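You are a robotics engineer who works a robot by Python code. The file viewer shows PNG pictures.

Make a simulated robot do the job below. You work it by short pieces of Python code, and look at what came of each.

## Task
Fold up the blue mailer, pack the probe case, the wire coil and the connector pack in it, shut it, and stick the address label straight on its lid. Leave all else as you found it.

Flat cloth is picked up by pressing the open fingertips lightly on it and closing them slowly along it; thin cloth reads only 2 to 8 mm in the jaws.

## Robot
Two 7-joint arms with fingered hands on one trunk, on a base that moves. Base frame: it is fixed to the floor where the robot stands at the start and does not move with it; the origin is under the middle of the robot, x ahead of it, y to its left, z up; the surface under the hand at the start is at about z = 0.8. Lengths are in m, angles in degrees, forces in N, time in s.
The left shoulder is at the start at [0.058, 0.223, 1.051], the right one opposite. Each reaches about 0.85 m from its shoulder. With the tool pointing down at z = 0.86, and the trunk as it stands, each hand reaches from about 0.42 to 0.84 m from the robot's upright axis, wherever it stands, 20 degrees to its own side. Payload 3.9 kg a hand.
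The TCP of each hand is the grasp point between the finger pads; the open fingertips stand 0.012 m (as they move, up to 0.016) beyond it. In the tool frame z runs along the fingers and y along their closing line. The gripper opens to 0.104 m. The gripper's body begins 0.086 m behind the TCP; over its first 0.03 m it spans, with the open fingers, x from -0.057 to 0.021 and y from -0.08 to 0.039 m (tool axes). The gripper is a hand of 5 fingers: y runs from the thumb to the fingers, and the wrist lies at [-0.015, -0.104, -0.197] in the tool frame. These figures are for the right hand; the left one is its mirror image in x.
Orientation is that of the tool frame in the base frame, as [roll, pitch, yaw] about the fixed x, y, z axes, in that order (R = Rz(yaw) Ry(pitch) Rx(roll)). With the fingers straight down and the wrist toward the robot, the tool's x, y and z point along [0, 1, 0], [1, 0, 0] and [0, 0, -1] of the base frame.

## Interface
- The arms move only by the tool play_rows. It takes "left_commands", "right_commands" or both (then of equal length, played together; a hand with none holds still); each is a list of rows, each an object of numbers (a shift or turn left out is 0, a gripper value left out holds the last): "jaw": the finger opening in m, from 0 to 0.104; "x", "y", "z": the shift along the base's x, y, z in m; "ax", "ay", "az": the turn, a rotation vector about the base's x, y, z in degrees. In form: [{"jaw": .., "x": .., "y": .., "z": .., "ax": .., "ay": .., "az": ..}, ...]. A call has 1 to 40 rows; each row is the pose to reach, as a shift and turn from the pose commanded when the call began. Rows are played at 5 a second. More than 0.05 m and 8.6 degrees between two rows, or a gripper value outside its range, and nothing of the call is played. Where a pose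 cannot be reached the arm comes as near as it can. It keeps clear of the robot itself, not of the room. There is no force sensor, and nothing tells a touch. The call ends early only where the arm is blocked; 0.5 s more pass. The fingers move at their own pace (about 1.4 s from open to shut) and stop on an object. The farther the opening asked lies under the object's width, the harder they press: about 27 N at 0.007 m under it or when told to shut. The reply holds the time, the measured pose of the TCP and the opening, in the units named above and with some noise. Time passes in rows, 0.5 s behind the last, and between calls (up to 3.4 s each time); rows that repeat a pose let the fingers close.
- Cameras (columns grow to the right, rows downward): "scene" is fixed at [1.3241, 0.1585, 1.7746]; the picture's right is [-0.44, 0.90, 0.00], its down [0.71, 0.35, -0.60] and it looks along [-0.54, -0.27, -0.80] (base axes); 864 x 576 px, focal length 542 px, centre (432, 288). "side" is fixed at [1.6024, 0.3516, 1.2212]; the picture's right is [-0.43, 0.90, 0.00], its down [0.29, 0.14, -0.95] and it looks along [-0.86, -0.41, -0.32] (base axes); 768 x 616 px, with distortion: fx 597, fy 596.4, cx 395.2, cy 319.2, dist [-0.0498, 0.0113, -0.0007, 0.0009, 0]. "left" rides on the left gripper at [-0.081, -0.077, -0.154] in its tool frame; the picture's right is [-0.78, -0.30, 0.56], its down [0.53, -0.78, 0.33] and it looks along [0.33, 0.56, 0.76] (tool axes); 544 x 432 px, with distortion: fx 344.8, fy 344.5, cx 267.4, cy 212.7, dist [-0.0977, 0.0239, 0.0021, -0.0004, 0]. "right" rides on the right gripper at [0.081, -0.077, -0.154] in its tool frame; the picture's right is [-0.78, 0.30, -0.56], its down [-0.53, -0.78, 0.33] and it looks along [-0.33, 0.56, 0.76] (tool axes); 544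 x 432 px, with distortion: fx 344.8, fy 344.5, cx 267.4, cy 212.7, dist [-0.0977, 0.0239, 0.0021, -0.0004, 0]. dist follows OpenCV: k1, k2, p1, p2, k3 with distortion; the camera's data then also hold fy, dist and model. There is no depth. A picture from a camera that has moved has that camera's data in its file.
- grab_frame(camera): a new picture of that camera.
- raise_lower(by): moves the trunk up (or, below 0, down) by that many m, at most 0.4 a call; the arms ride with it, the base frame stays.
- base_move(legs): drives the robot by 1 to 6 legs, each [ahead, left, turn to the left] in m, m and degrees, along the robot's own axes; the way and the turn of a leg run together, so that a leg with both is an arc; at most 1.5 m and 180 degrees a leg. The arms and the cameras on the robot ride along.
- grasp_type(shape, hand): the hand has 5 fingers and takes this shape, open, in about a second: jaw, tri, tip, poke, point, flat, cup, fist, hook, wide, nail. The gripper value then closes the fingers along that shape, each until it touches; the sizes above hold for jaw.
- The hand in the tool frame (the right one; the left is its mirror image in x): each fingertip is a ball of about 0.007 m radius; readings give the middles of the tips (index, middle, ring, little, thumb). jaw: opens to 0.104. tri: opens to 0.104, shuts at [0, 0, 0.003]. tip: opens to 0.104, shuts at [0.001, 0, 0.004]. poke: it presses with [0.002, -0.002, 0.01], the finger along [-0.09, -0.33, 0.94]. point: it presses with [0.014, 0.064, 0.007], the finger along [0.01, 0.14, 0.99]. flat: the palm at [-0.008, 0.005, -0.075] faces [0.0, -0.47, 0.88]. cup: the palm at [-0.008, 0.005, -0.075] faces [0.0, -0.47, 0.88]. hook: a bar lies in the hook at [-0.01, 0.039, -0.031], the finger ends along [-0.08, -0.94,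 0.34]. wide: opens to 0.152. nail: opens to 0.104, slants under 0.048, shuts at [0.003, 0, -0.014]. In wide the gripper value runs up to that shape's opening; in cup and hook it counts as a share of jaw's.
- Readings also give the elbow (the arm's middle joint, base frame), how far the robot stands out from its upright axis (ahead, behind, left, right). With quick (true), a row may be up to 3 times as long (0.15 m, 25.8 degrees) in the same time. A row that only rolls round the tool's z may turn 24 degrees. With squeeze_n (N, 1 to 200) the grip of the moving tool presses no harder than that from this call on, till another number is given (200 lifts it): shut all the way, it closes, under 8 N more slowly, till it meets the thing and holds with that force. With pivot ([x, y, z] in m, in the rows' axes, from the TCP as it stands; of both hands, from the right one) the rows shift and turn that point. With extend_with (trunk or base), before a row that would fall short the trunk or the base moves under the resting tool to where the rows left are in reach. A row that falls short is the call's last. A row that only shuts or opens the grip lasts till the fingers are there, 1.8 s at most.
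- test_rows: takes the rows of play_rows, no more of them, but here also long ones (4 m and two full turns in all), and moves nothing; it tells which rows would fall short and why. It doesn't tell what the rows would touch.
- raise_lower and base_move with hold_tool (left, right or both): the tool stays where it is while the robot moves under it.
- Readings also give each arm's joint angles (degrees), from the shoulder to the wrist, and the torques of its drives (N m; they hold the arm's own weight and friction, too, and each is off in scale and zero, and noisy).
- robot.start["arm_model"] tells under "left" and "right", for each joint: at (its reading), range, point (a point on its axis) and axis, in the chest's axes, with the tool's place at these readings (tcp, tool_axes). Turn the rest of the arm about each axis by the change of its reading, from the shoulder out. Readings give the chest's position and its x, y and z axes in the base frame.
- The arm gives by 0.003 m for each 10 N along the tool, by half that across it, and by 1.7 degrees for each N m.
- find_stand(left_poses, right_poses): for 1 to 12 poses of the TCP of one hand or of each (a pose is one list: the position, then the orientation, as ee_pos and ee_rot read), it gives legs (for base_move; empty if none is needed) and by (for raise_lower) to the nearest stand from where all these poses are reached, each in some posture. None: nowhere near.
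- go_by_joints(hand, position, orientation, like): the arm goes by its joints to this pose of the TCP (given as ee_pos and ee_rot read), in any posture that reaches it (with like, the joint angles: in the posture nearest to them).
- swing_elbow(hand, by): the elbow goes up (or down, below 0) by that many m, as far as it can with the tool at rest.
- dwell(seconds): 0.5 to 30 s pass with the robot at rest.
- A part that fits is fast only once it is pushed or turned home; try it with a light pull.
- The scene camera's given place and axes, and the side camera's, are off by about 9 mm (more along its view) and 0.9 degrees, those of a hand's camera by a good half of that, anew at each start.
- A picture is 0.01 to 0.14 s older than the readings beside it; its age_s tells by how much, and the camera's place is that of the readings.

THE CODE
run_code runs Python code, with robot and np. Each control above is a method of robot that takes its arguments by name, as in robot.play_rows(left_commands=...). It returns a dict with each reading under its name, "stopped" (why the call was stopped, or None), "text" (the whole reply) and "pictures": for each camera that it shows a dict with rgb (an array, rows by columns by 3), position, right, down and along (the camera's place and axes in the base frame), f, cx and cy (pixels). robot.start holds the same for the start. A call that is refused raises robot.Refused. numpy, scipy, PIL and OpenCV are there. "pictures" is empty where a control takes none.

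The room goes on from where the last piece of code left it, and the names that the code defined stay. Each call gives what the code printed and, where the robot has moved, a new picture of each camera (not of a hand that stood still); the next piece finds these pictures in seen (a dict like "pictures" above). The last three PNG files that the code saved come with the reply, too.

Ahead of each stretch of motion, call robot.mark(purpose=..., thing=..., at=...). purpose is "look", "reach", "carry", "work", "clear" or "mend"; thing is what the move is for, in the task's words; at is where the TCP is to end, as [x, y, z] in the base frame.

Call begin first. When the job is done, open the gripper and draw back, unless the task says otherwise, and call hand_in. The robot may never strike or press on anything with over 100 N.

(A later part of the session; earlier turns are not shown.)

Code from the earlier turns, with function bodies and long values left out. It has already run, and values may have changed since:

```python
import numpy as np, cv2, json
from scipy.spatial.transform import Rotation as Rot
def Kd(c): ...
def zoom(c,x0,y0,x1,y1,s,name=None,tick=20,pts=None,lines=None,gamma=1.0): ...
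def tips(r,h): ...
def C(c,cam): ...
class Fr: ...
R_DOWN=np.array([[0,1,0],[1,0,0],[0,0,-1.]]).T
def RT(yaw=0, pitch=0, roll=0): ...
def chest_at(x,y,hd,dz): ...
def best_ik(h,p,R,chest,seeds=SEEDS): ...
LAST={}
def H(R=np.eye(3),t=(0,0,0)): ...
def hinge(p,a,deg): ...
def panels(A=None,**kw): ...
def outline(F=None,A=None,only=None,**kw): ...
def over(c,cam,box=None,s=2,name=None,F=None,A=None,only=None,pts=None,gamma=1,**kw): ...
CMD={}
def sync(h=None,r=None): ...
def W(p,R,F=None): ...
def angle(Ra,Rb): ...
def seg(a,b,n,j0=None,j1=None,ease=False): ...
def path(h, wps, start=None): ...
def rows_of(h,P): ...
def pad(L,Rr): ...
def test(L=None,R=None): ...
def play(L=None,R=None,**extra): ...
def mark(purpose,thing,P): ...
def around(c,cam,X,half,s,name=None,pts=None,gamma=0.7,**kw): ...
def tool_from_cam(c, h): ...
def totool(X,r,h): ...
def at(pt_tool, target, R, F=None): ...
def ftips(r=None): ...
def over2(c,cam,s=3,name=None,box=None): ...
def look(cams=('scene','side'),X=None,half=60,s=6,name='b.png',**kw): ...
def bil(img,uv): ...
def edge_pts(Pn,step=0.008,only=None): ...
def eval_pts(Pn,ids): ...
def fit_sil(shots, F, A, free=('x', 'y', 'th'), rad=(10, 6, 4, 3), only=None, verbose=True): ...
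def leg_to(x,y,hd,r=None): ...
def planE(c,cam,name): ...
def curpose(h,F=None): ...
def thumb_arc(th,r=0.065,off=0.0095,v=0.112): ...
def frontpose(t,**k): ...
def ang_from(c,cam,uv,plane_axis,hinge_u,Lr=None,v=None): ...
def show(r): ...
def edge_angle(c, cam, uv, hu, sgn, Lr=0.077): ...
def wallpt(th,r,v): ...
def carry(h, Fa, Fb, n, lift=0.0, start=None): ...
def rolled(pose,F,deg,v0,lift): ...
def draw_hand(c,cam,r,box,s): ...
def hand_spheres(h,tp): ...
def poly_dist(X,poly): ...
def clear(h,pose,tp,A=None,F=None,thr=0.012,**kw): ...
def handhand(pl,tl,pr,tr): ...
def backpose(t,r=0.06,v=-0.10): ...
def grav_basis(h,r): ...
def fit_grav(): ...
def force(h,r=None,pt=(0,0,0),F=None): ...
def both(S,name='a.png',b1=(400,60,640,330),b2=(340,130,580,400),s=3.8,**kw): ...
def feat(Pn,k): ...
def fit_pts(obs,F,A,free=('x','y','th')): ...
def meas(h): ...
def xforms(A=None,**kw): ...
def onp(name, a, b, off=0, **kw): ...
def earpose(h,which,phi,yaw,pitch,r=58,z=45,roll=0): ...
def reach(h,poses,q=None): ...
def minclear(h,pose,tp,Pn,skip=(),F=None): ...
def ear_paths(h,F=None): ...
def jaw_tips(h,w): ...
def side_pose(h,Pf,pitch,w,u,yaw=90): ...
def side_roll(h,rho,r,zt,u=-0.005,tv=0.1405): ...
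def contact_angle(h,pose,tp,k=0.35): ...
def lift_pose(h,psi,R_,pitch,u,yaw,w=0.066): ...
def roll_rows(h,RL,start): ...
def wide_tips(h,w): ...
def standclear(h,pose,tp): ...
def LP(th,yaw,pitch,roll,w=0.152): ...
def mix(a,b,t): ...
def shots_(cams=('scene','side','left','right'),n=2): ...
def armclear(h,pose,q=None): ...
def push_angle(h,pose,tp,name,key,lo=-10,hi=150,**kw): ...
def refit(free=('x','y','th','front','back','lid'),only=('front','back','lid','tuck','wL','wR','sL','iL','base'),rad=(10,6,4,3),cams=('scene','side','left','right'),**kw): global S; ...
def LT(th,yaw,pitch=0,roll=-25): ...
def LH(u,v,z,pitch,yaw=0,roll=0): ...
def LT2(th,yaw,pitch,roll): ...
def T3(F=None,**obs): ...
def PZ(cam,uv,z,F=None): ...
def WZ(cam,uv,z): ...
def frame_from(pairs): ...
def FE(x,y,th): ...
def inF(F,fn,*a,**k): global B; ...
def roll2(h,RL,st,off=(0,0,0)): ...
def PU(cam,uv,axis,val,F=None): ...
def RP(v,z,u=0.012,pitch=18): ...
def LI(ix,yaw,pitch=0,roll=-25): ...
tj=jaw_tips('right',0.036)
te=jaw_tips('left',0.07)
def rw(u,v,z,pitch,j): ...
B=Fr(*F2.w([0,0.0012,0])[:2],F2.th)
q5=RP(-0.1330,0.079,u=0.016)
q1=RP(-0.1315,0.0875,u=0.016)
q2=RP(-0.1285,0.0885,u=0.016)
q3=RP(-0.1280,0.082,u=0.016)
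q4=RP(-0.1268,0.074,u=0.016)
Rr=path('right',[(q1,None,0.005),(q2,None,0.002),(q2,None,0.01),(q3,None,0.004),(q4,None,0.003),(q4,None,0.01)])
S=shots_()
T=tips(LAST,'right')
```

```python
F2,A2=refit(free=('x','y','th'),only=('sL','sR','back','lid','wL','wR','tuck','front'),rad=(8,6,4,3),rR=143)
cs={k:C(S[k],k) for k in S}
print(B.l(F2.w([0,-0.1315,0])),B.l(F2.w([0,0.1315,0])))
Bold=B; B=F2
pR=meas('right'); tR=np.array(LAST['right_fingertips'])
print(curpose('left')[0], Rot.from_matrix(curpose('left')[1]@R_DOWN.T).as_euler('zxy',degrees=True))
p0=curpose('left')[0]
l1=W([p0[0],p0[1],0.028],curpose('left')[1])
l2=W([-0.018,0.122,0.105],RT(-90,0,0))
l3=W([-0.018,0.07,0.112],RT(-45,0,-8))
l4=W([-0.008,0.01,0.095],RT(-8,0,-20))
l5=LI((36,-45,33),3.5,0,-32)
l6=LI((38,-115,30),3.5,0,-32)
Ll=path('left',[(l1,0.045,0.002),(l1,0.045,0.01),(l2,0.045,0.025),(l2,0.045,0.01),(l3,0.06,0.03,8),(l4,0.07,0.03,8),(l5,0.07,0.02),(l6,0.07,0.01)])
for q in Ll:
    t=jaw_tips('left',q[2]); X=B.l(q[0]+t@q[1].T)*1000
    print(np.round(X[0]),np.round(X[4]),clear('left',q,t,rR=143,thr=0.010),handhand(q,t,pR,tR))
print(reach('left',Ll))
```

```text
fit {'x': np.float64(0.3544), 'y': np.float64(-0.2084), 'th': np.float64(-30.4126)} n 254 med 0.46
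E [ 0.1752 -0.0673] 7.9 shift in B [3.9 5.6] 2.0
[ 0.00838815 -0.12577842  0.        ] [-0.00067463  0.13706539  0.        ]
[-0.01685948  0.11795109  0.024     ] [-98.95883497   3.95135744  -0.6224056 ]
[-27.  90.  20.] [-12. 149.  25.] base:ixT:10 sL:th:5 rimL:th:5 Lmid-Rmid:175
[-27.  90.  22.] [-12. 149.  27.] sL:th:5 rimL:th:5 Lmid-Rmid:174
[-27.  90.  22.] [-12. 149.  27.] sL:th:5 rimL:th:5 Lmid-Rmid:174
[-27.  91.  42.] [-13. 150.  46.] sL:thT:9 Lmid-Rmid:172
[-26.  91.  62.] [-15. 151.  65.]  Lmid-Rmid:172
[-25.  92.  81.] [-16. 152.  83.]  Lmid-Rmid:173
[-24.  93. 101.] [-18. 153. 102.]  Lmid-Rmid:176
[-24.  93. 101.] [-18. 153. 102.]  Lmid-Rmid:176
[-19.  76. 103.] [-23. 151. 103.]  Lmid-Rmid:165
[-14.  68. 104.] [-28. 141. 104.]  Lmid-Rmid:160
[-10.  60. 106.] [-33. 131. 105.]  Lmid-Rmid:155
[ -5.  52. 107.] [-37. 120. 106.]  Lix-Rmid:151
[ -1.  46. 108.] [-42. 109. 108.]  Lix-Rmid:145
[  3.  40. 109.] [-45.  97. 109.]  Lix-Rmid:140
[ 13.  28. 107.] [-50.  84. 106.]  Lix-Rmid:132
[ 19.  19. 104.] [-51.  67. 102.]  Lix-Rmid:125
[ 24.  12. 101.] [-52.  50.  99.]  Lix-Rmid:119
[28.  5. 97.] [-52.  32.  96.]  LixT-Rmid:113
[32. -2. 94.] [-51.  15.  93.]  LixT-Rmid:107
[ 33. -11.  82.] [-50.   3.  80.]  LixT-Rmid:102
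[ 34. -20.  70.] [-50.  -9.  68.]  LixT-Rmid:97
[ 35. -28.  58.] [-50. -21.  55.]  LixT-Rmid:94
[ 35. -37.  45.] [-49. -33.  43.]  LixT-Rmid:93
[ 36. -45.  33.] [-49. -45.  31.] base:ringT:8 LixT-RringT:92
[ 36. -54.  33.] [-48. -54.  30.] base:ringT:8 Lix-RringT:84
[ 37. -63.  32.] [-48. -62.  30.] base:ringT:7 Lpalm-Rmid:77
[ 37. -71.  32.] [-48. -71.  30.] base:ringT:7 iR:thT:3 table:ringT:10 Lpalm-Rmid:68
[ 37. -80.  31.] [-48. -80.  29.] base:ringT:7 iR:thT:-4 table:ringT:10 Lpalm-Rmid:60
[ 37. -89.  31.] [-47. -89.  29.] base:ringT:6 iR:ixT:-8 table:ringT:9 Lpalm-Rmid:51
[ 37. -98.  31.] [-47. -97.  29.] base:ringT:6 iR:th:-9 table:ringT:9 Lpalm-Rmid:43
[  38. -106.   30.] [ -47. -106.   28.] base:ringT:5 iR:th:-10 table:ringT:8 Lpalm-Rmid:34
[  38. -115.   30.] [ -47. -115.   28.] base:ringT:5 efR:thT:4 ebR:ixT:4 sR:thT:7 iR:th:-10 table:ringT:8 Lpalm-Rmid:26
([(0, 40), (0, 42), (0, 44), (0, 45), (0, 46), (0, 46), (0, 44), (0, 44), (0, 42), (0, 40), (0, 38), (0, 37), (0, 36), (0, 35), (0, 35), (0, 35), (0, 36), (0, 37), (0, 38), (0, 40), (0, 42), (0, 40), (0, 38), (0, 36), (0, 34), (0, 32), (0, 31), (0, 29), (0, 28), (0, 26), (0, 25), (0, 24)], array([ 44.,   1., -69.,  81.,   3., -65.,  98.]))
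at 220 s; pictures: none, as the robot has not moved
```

```python
B=Fr(*F2.w([0,-0.0025,0])[:2],F2.th)
p0=curpose('left')[0]
l1=W([p0[0],p0[1]+0.002,0.028],curpose('left')[1])
l2=W([-0.018,0.125,0.105],RT(-90,0,0))
l3=W([-0.018,0.07,0.112],RT(-45,0,-8))
l4=W([-0.008,0.01,0.095],RT(-8,0,-20))
l5=LI((36,-45,34),3.5,0,-32)
l6=LI((38,-113,31),3.5,0,-32)
Ll=path('left',[(l1,0.045,0.002),(l1,0.045,0.01),(l2,0.045,0.025),(l2,0.045,0.01),(l3,0.06,0.03,8),(l4,0.07,0.03,8),(l5,0.07,0.02),(l6,0.07,0.01),(l6,0.07,0.01)])
r1=(CMD['right'][0]+B.R@np.array([0,-0.0015,0.002]),CMD['right'][1])
Rr=path('right',[(r1,None,0.001)])
mark('work','blue mailer, right inner panel',Ll)
r=play(L=Ll,R=Rr)
ftips(); print(force('right'),force('left'))
S=shots_(); cs={k:C(S[k],k) for k in S}
T=tips(LAST,'right')
a=over(S['right'],'right',(90,140,380,330),5,'a.png',gamma=0.6,only=('sR','rimR'),pts=T)
zoom(S['left'],0,0,544,432,2.6,'b.png',gamma=0.6);
```

```text
t 227.3 stopped None
  left B [  -2.1 -104.9   29.8] rot [-179.5, 31.7, 63.6] w 0.0706 wide q [35.8, -2.0, -57.5, 83.4, -3.3, -65.8, 88.1] tq [12.6, -7.88, 3.48, 5.8, -0.16, 1.37, -0.11]
  right B [  -3.8 -157.3   74.8] rot [161.8, 0.2, 147.4] w 0.0357 jaw q [49.5, 30.8, -32.4, 59.6, 98.5, -92.2, -87.4] tq [12.18, 2.15, 3.87, 5.78, 1.31, 0.02, 0.06]
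    left off cmd (B, mm) [ 1.8  3.8 -1. ] deg 0.6
    right off cmd (B, mm) [ 0.6 -1.   3.1] deg 0.4
  left tips B: ix [  40.6 -107.9   28.3] mid [ 38.6 -95.3  19.9] th [ -44.2 -108.    26.6] tool ix/th [-0.0043, 0.0424, 0.004] [0.0016, -0.0422, 0.0032]
  right tips B: ix [  -9.  -133.2   78.9] mid [   8.3 -134.9   78.4] th [  -4.6 -181.6   63.1] tool ix/th [0.0061, 0.024, 0.0036] [-0.0001, -0.0267, 0.0035]
(array([-0.7,  6.3, -5. ]), 2.1) (array([ 1.5, -7. , -2.3]), 1.5)
at 227 s; pictures: scene, right, left, side, a.png, b.png
```

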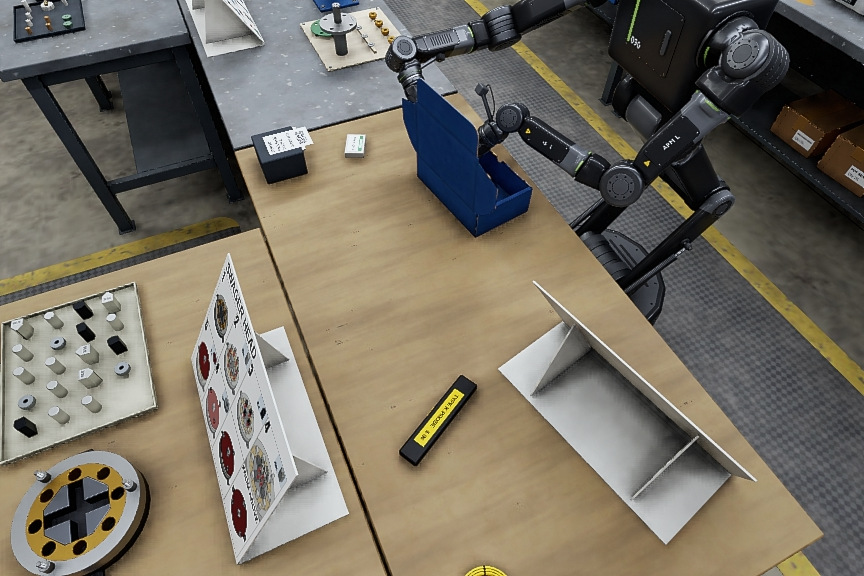

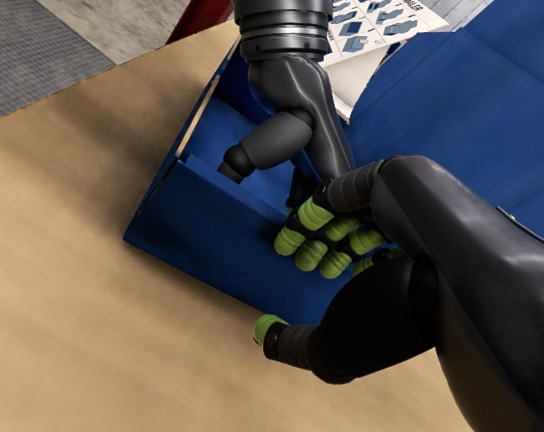

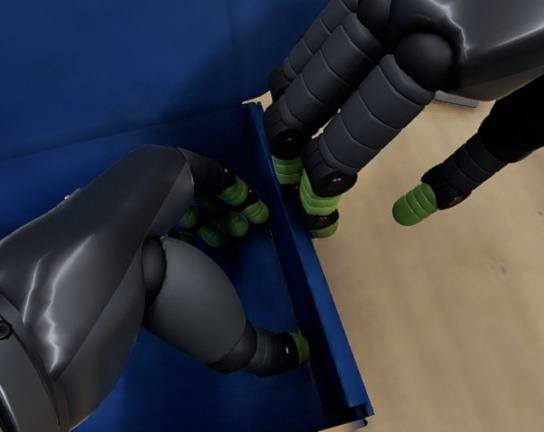

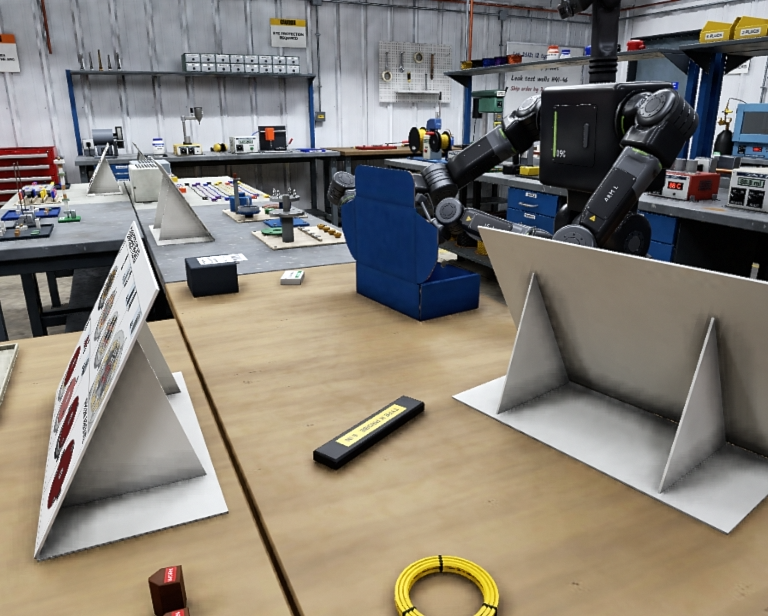

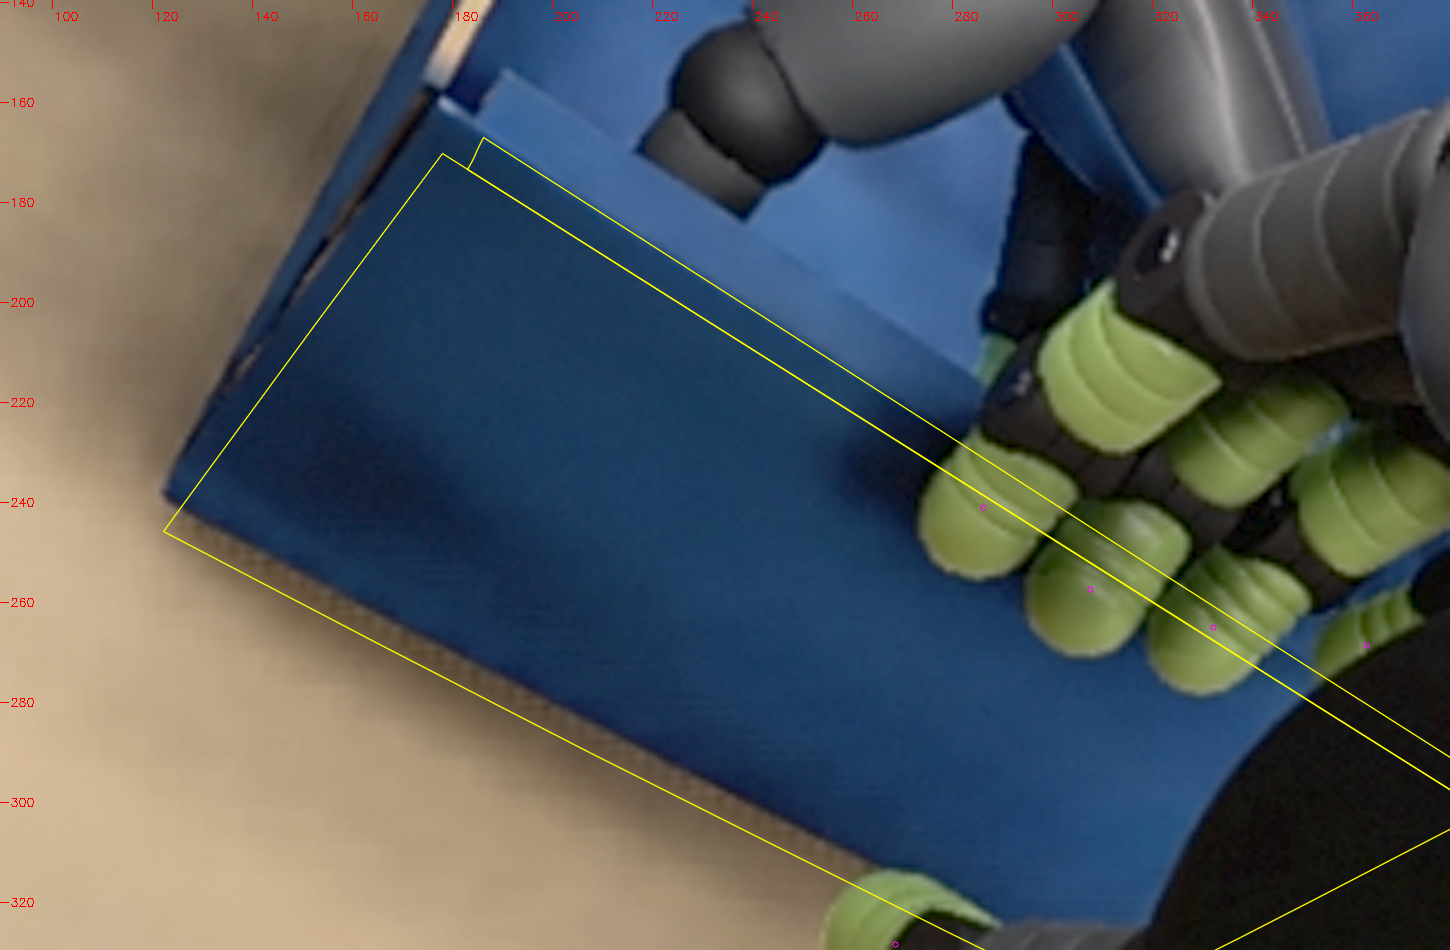

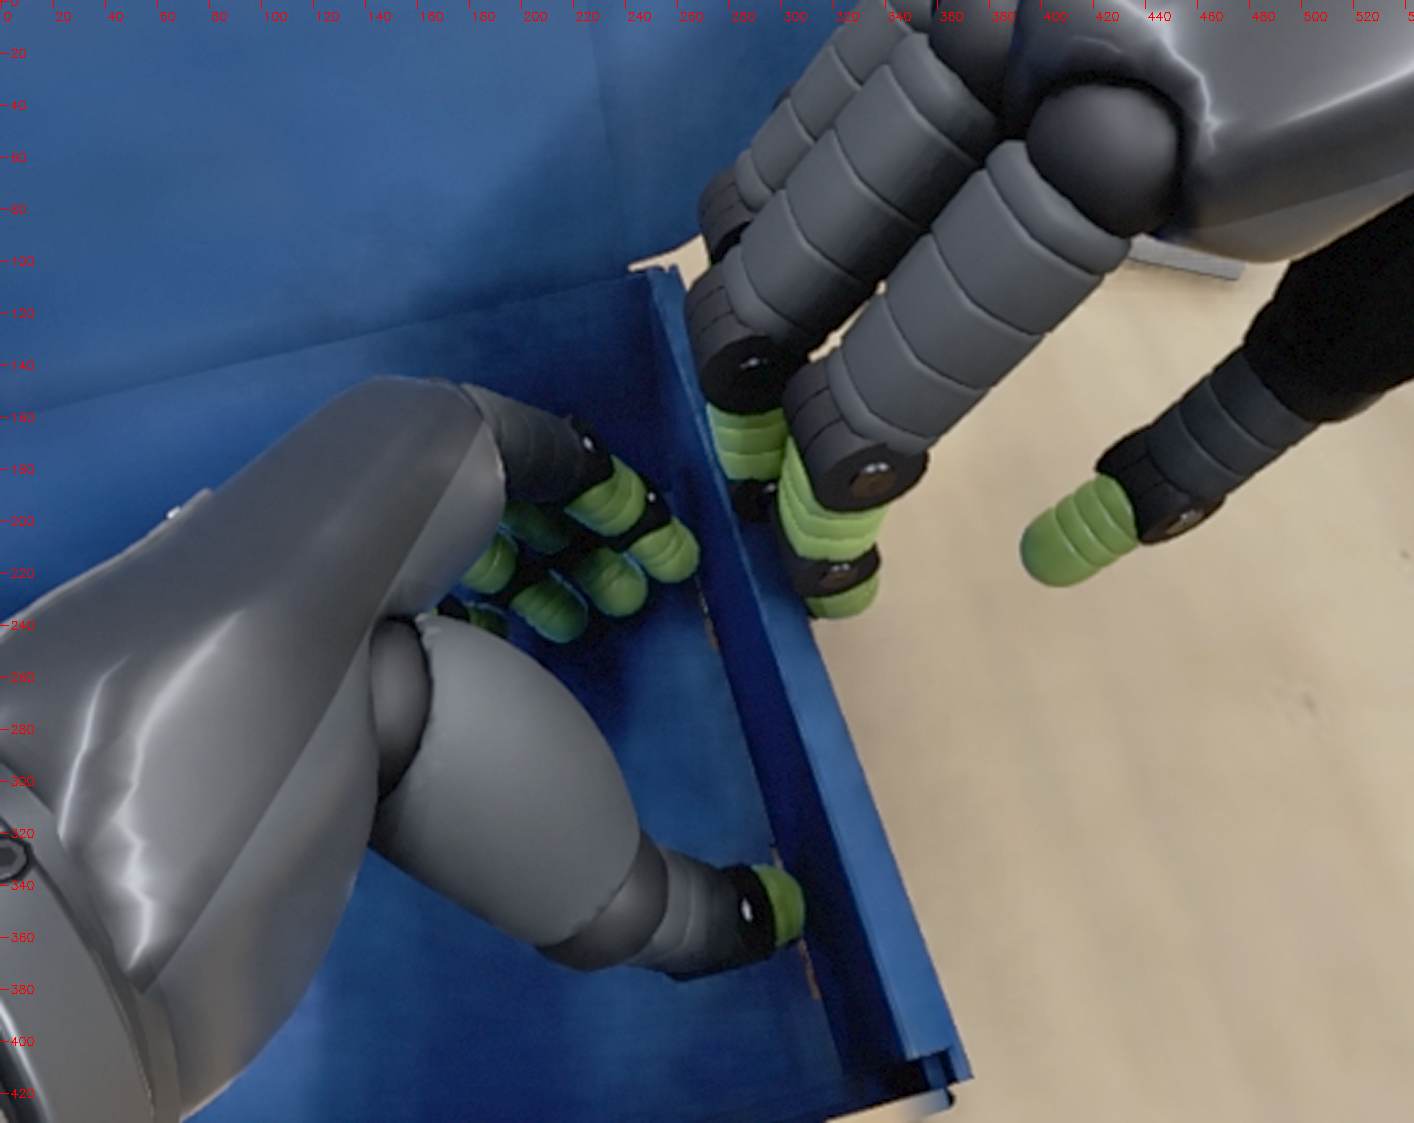

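```python
S=shots_(('left','right'),6); cs={k:C(S[k],k) for k in S}
zoom(S['left'],230,190,400,432,5.5,'a.png',gamma=0.4,tick=10)
zoom(S['left'],290,360,390,432,14,'b.png',gamma=0.5,tick=10)
print(B.l(cs['left']['position']))
```

```text
[-0.08273616 -0.09613587  0.20446591]
at 227 s; pictures: a.png, b.png
```

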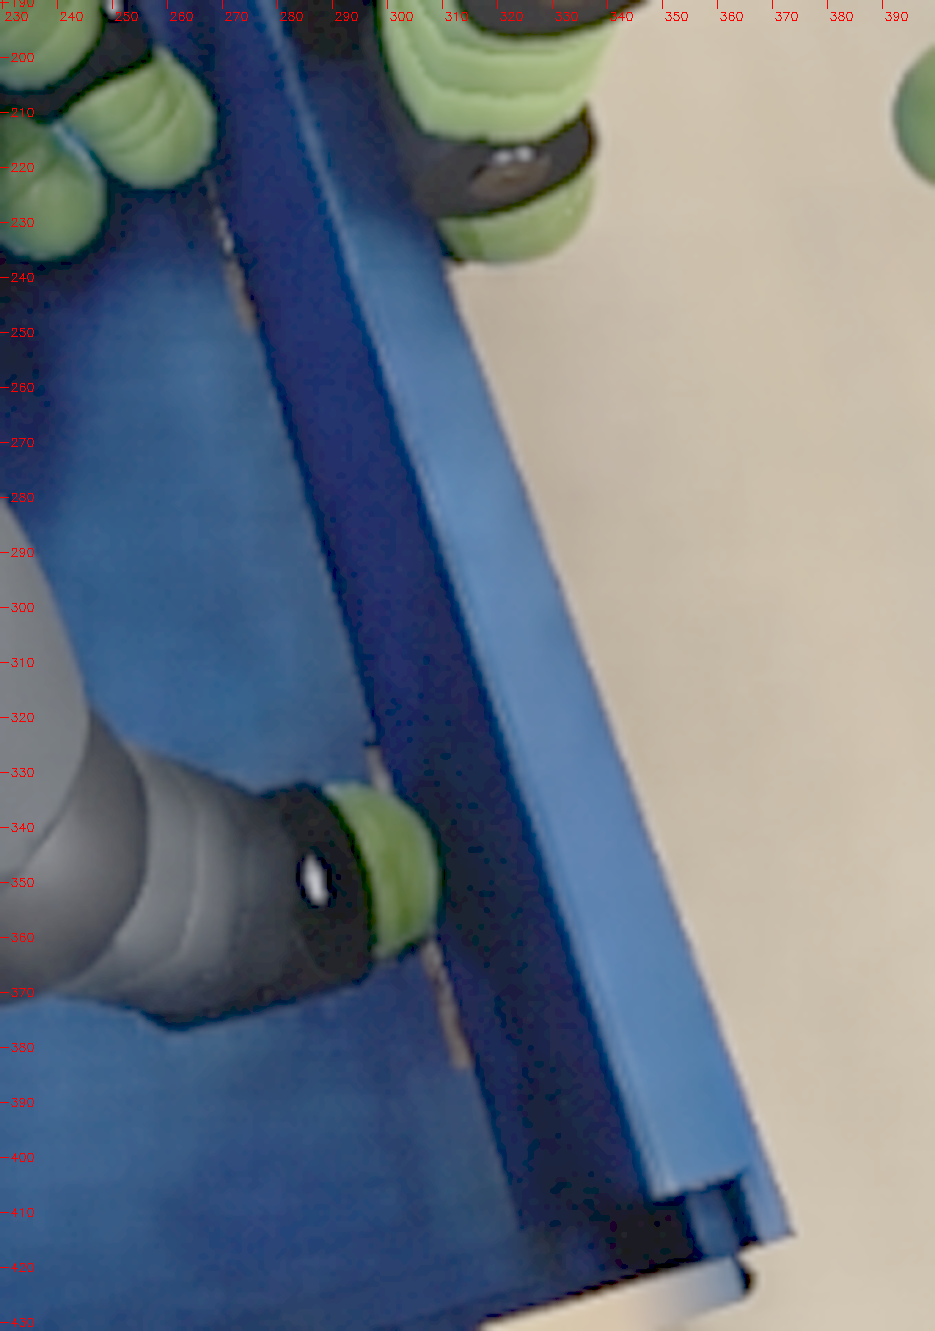

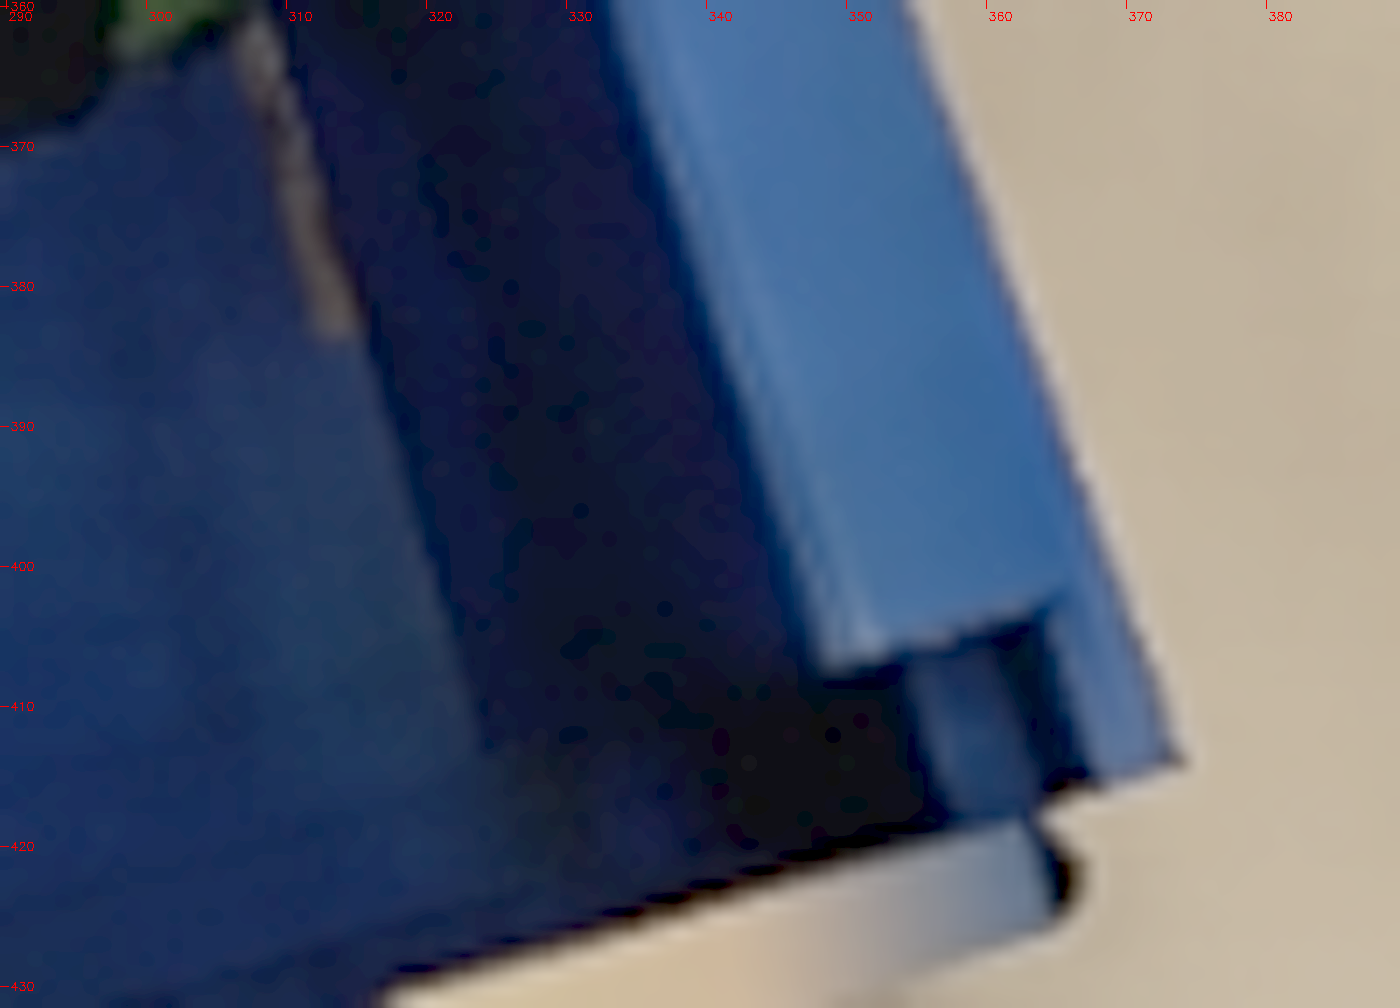

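```python
l7=(CMD['left'][0]+B.R@np.array([0,0.001,-0.0095]),CMD['left'][1])
q1=RP(-0.1345,0.082,u=0.009); q2=RP(-0.134,0.097,u=0.009); q3=RP(-0.1215,0.097,u=0.009)
Ll=path('left',[(l7,None,0.003),(l7,None,0.01)])
hold=[(CMD['right'][0],CMD['right'][1],None)]*len(Ll)
Rr=hold+path('right',[(q1,None,0.004),(q2,None,0.008),(q2,None,0.01),(q3,None,0.007),(q3,None,0.01)])
print(handhand(l7,te,RP(-0.120,0.080,u=0.009),tj))
mark('work','blue mailer, right side wall rim',Rr)
r=play(L=Ll,R=Rr)
ftips(); print(force('right'),force('left')); print(np.round(B.l(tips(LAST,'left'))*1000,1))
S=shots_(); cs={k:C(S[k],k) for k in S}
T=tips(LAST,'right')
a=over(S['right'],'right',(90,140,380,330),5,'a.png',gamma=0.6,only=('sR','rimR'),pts=T)
zoom(S['left'],180,60,440,432,3.6,'b.png',gamma=0.5);
```

```text
Lpalm-Rmid:15
t 231.1 stopped None
  left B [  -2.8 -104.5   25.2] rot [178.9, 31.8, 62.9] w 0.0706 wide q [40.9, 1.1, -65.6, 82.6, -1.1, -64.5, 96.4] tq [7.22, 0.36, 3.34, -1.35, 0.53, -0.92, -0.26]
  right B [  -0.8 -147.2   93.1] rot [162.3, 0.1, 149.7] w 0.0365 jaw q [51.7, 29.6, -32.9, 60.1, 98.1, -94.4, -85.7] tq [14.28, 4.8, 4.94, 5.19, 1.06, 0.19, 0.01]
    left off cmd (B, mm) [1.1 3.2 3.9] deg 1.0
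    right off cmd (B, mm) [ 1.3 -0.7  0.4] deg 0.3
  left tips B: ix [  40.7 -109.3   25.8] mid [ 38.6 -94.5  17.8] th [ -45.  -108.3   21.5] tool ix/th [-0.0065, 0.0431, 0.0041] [0.0008, -0.0424, 0.003]
  right tips B: ix [  -6.6 -122.1   96.5] mid [  10.1 -122.6   97.5] th [  -0.7 -171.6   81.6] tool ix/th [0.0057, 0.025, 0.0044] [-0.0001, -0.0267, 0.0035]
(array([-0. ,  1.6, -2.4]), 1.9) (array([  5.9,  -6. , -18. ]), 4.5)
[[  40.7 -109.3   25.8]
 [  38.6  -94.5   17.8]
 [  36.8  -79.2   11.3]
 [  38.8  -59.1   15.5]
 [ -45.  -108.3   21.5]]
at 231 s; pictures: scene, right, left, side, a.png, b.png
```

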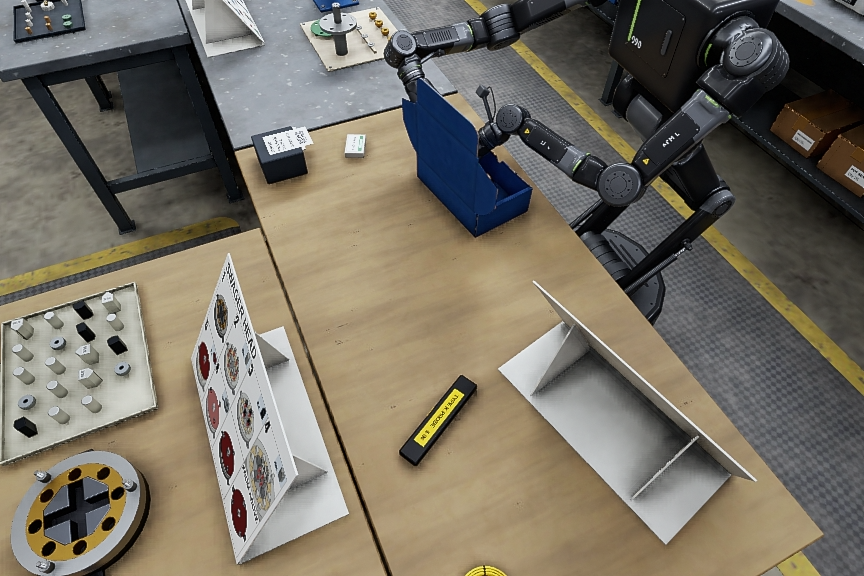

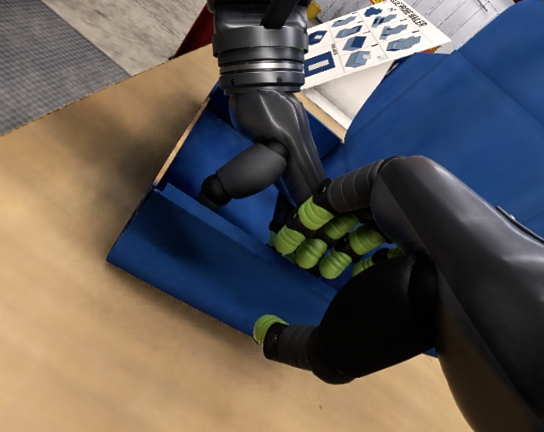

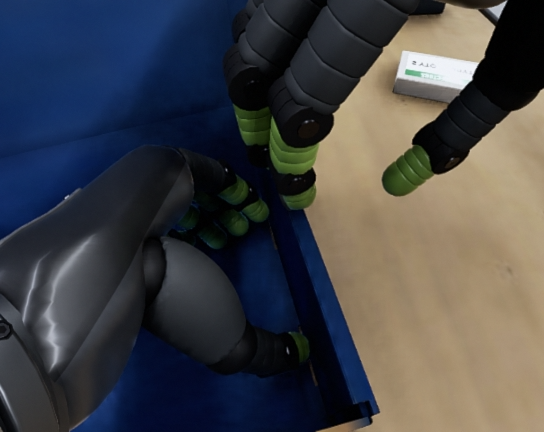

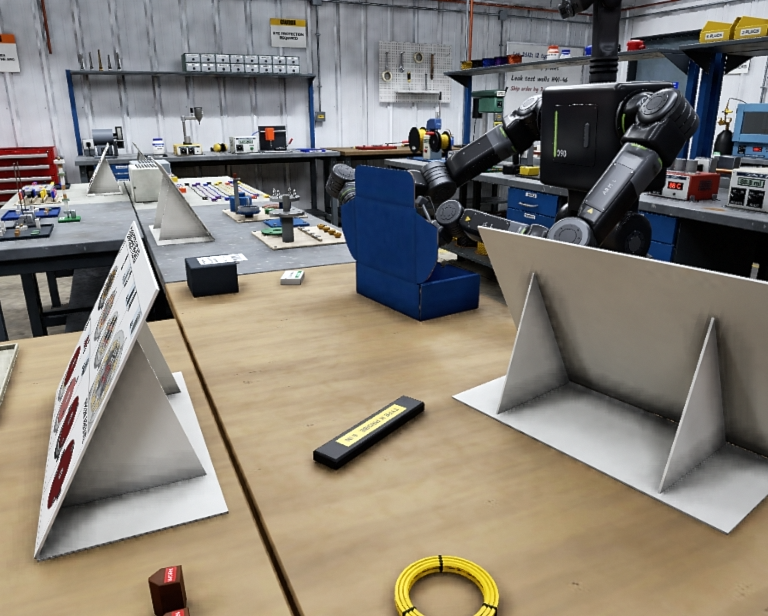

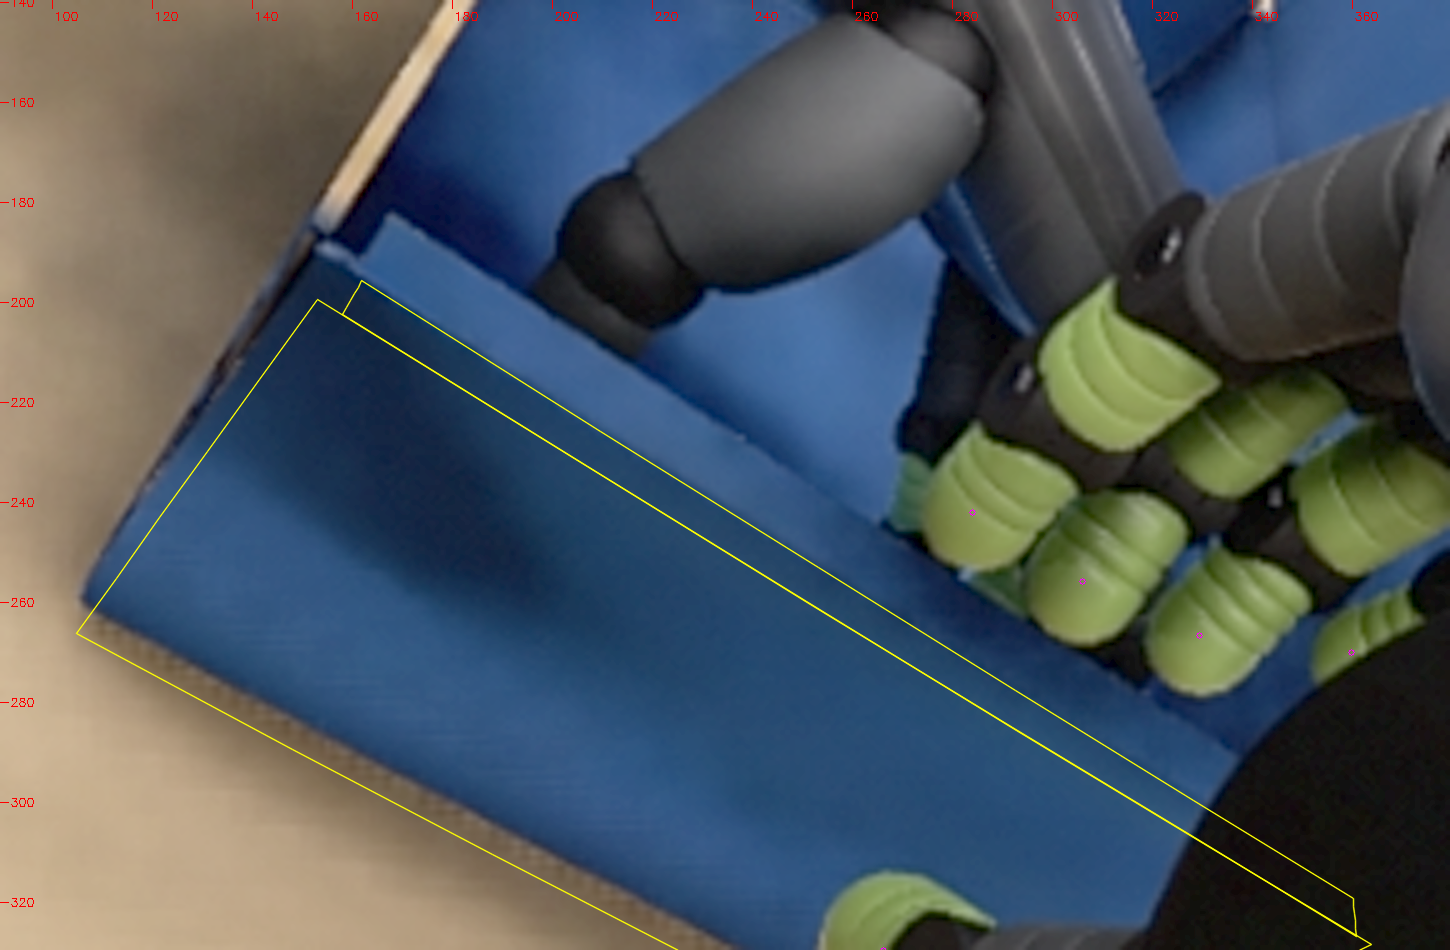

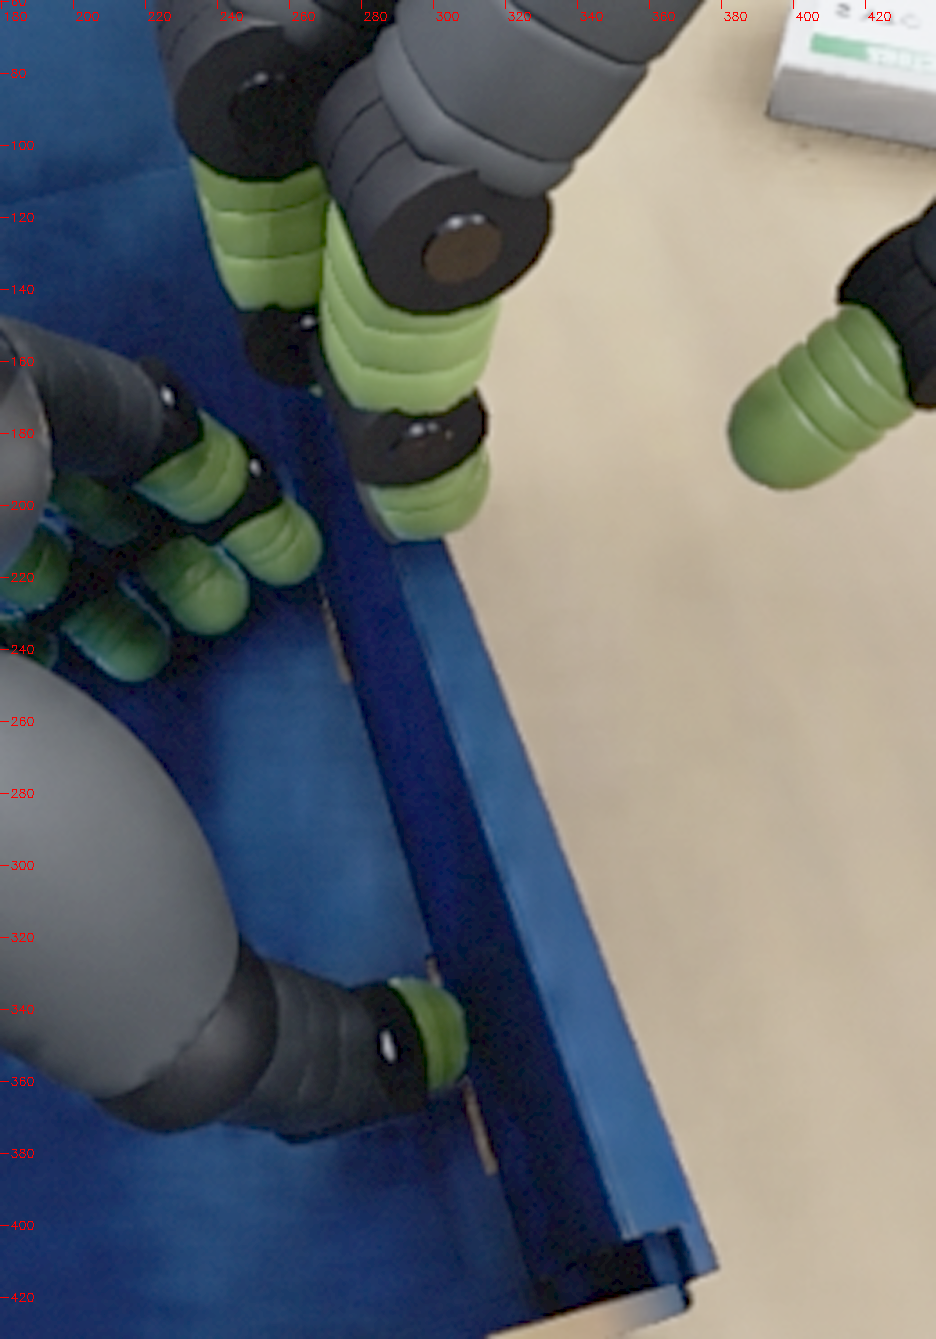

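```python
print('tip',PZ('left',(298.5,194),0.097)*1000)
for uv in [(294,230),(313,295),(340,370),(352,402)]: print('inner',PZ('left',uv,0.082)*1000)
for uv in [(304,210),(333,287),(360,362),(378.5,411.5)]: print('outer',PZ('left',uv,0.080)*1000)
for uv in [(167.5,182),(215,211),(265,244),(337,290)]: print('R sil',PZ('right',uv,0.082)*1000)
for uv in [(152.5,189),(200,220),(240,246)]: print('R h1',PZ('right',uv,0.080)*1000)
print('R tip',PZ('right',(285.5,242),0.097)*1000)
```

```text
tip [  -7000. -119000.   97000.]
inner [ -13000. -115700.   82000.]
inner [ -41300. -114900.   82000.]
inner [ -67800. -115800.   82000.]
inner [ -77500. -116300.   82000.]
outer [  -3100. -122800.   80000.]
outer [ -39400. -123200.   80000.]
outer [ -66700. -123300.   80000.]
outer [ -82000. -123600.   80000.]
R sil [ -80300. -116900.   82000.]
R sil [ -48400. -115600.   82000.]
R sil [ -10500. -116200.   82000.]
R sil [  53000. -116000.   82000.]
R h1 [ -85100. -126100.   80000.]
R h1 [ -54200. -126800.   80000.]
R h1 [ -26000. -127400.   80000.]
R tip [  -5800. -121800.   97000.]
at 231 s; pictures: none, as the robot has not moved
```

```python
q1=RP(-0.1197,0.093,u=0.009); q2=RP(-0.1195,0.076,u=0.009)
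Rr=path('right',[(q1,None,0.004),(q2,None,0.0035),(q2,None,0.01)])
mark('work','blue mailer, right side wall rim',Rr)
r=play(R=Rr)
ftips(); print(force('right'),force('left'))
S=shots_(('left','right'),4); cs={k:C(S[k],k) for k in S}
T=tips(LAST,'right')
a=over(S['right'],'right',(90,140,380,330),5,'a.png',gamma=0.6,only=('sR','rimR'),pts=T)
zoom(S['left'],180,60,440,432,3.6,'b.png',gamma=0.5);
```

```text
t 233.2 stopped None
  left B [  -3.  -104.8   25.1] rot [178.8, 31.8, 62.8] w 0.0682 wide q [41.0, 1.1, -65.6, 82.2, -0.8, -64.2, 96.2] tq [8.12, -2.22, 3.11, 1.39, 0.79, -0.47, -0.13]
  right B [   0.5 -143.8   83.5] rot [160.9, 0.7, 149.6] w 0.0374 jaw q [51.0, 28.8, -32.4, 57.9, 98.4, -93.8, -88.4] tq [5.84, 4.47, -0.73, 0.31, -2.75, 1.06, -0.16]
    right off cmd (B, mm) [ 2.6  0.7 11.8] deg 1.3
  left tips B: ix [  38.7 -109.3   25.4] mid [ 38.4 -94.8  17.7] th [ -45.2 -108.5   21.4] tool ix/th [-0.006, 0.0413, 0.0042] [0.0008, -0.0424, 0.003]
  right tips B: ix [  -5.3 -118.7   87.5] mid [  11.1 -118.9   88.8] th [   0.8 -167.8   71.5] tool ix/th [0.0057, 0.025, 0.0044] [-0.0001, -0.0267, 0.0035]
(array([  3.8,   1.1, -24.7]), 2.2) (array([  1. ,  -4.5, -12.2]), 5.1)
at 233 s; pictures: scene, right, side, a.png, b.png
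```

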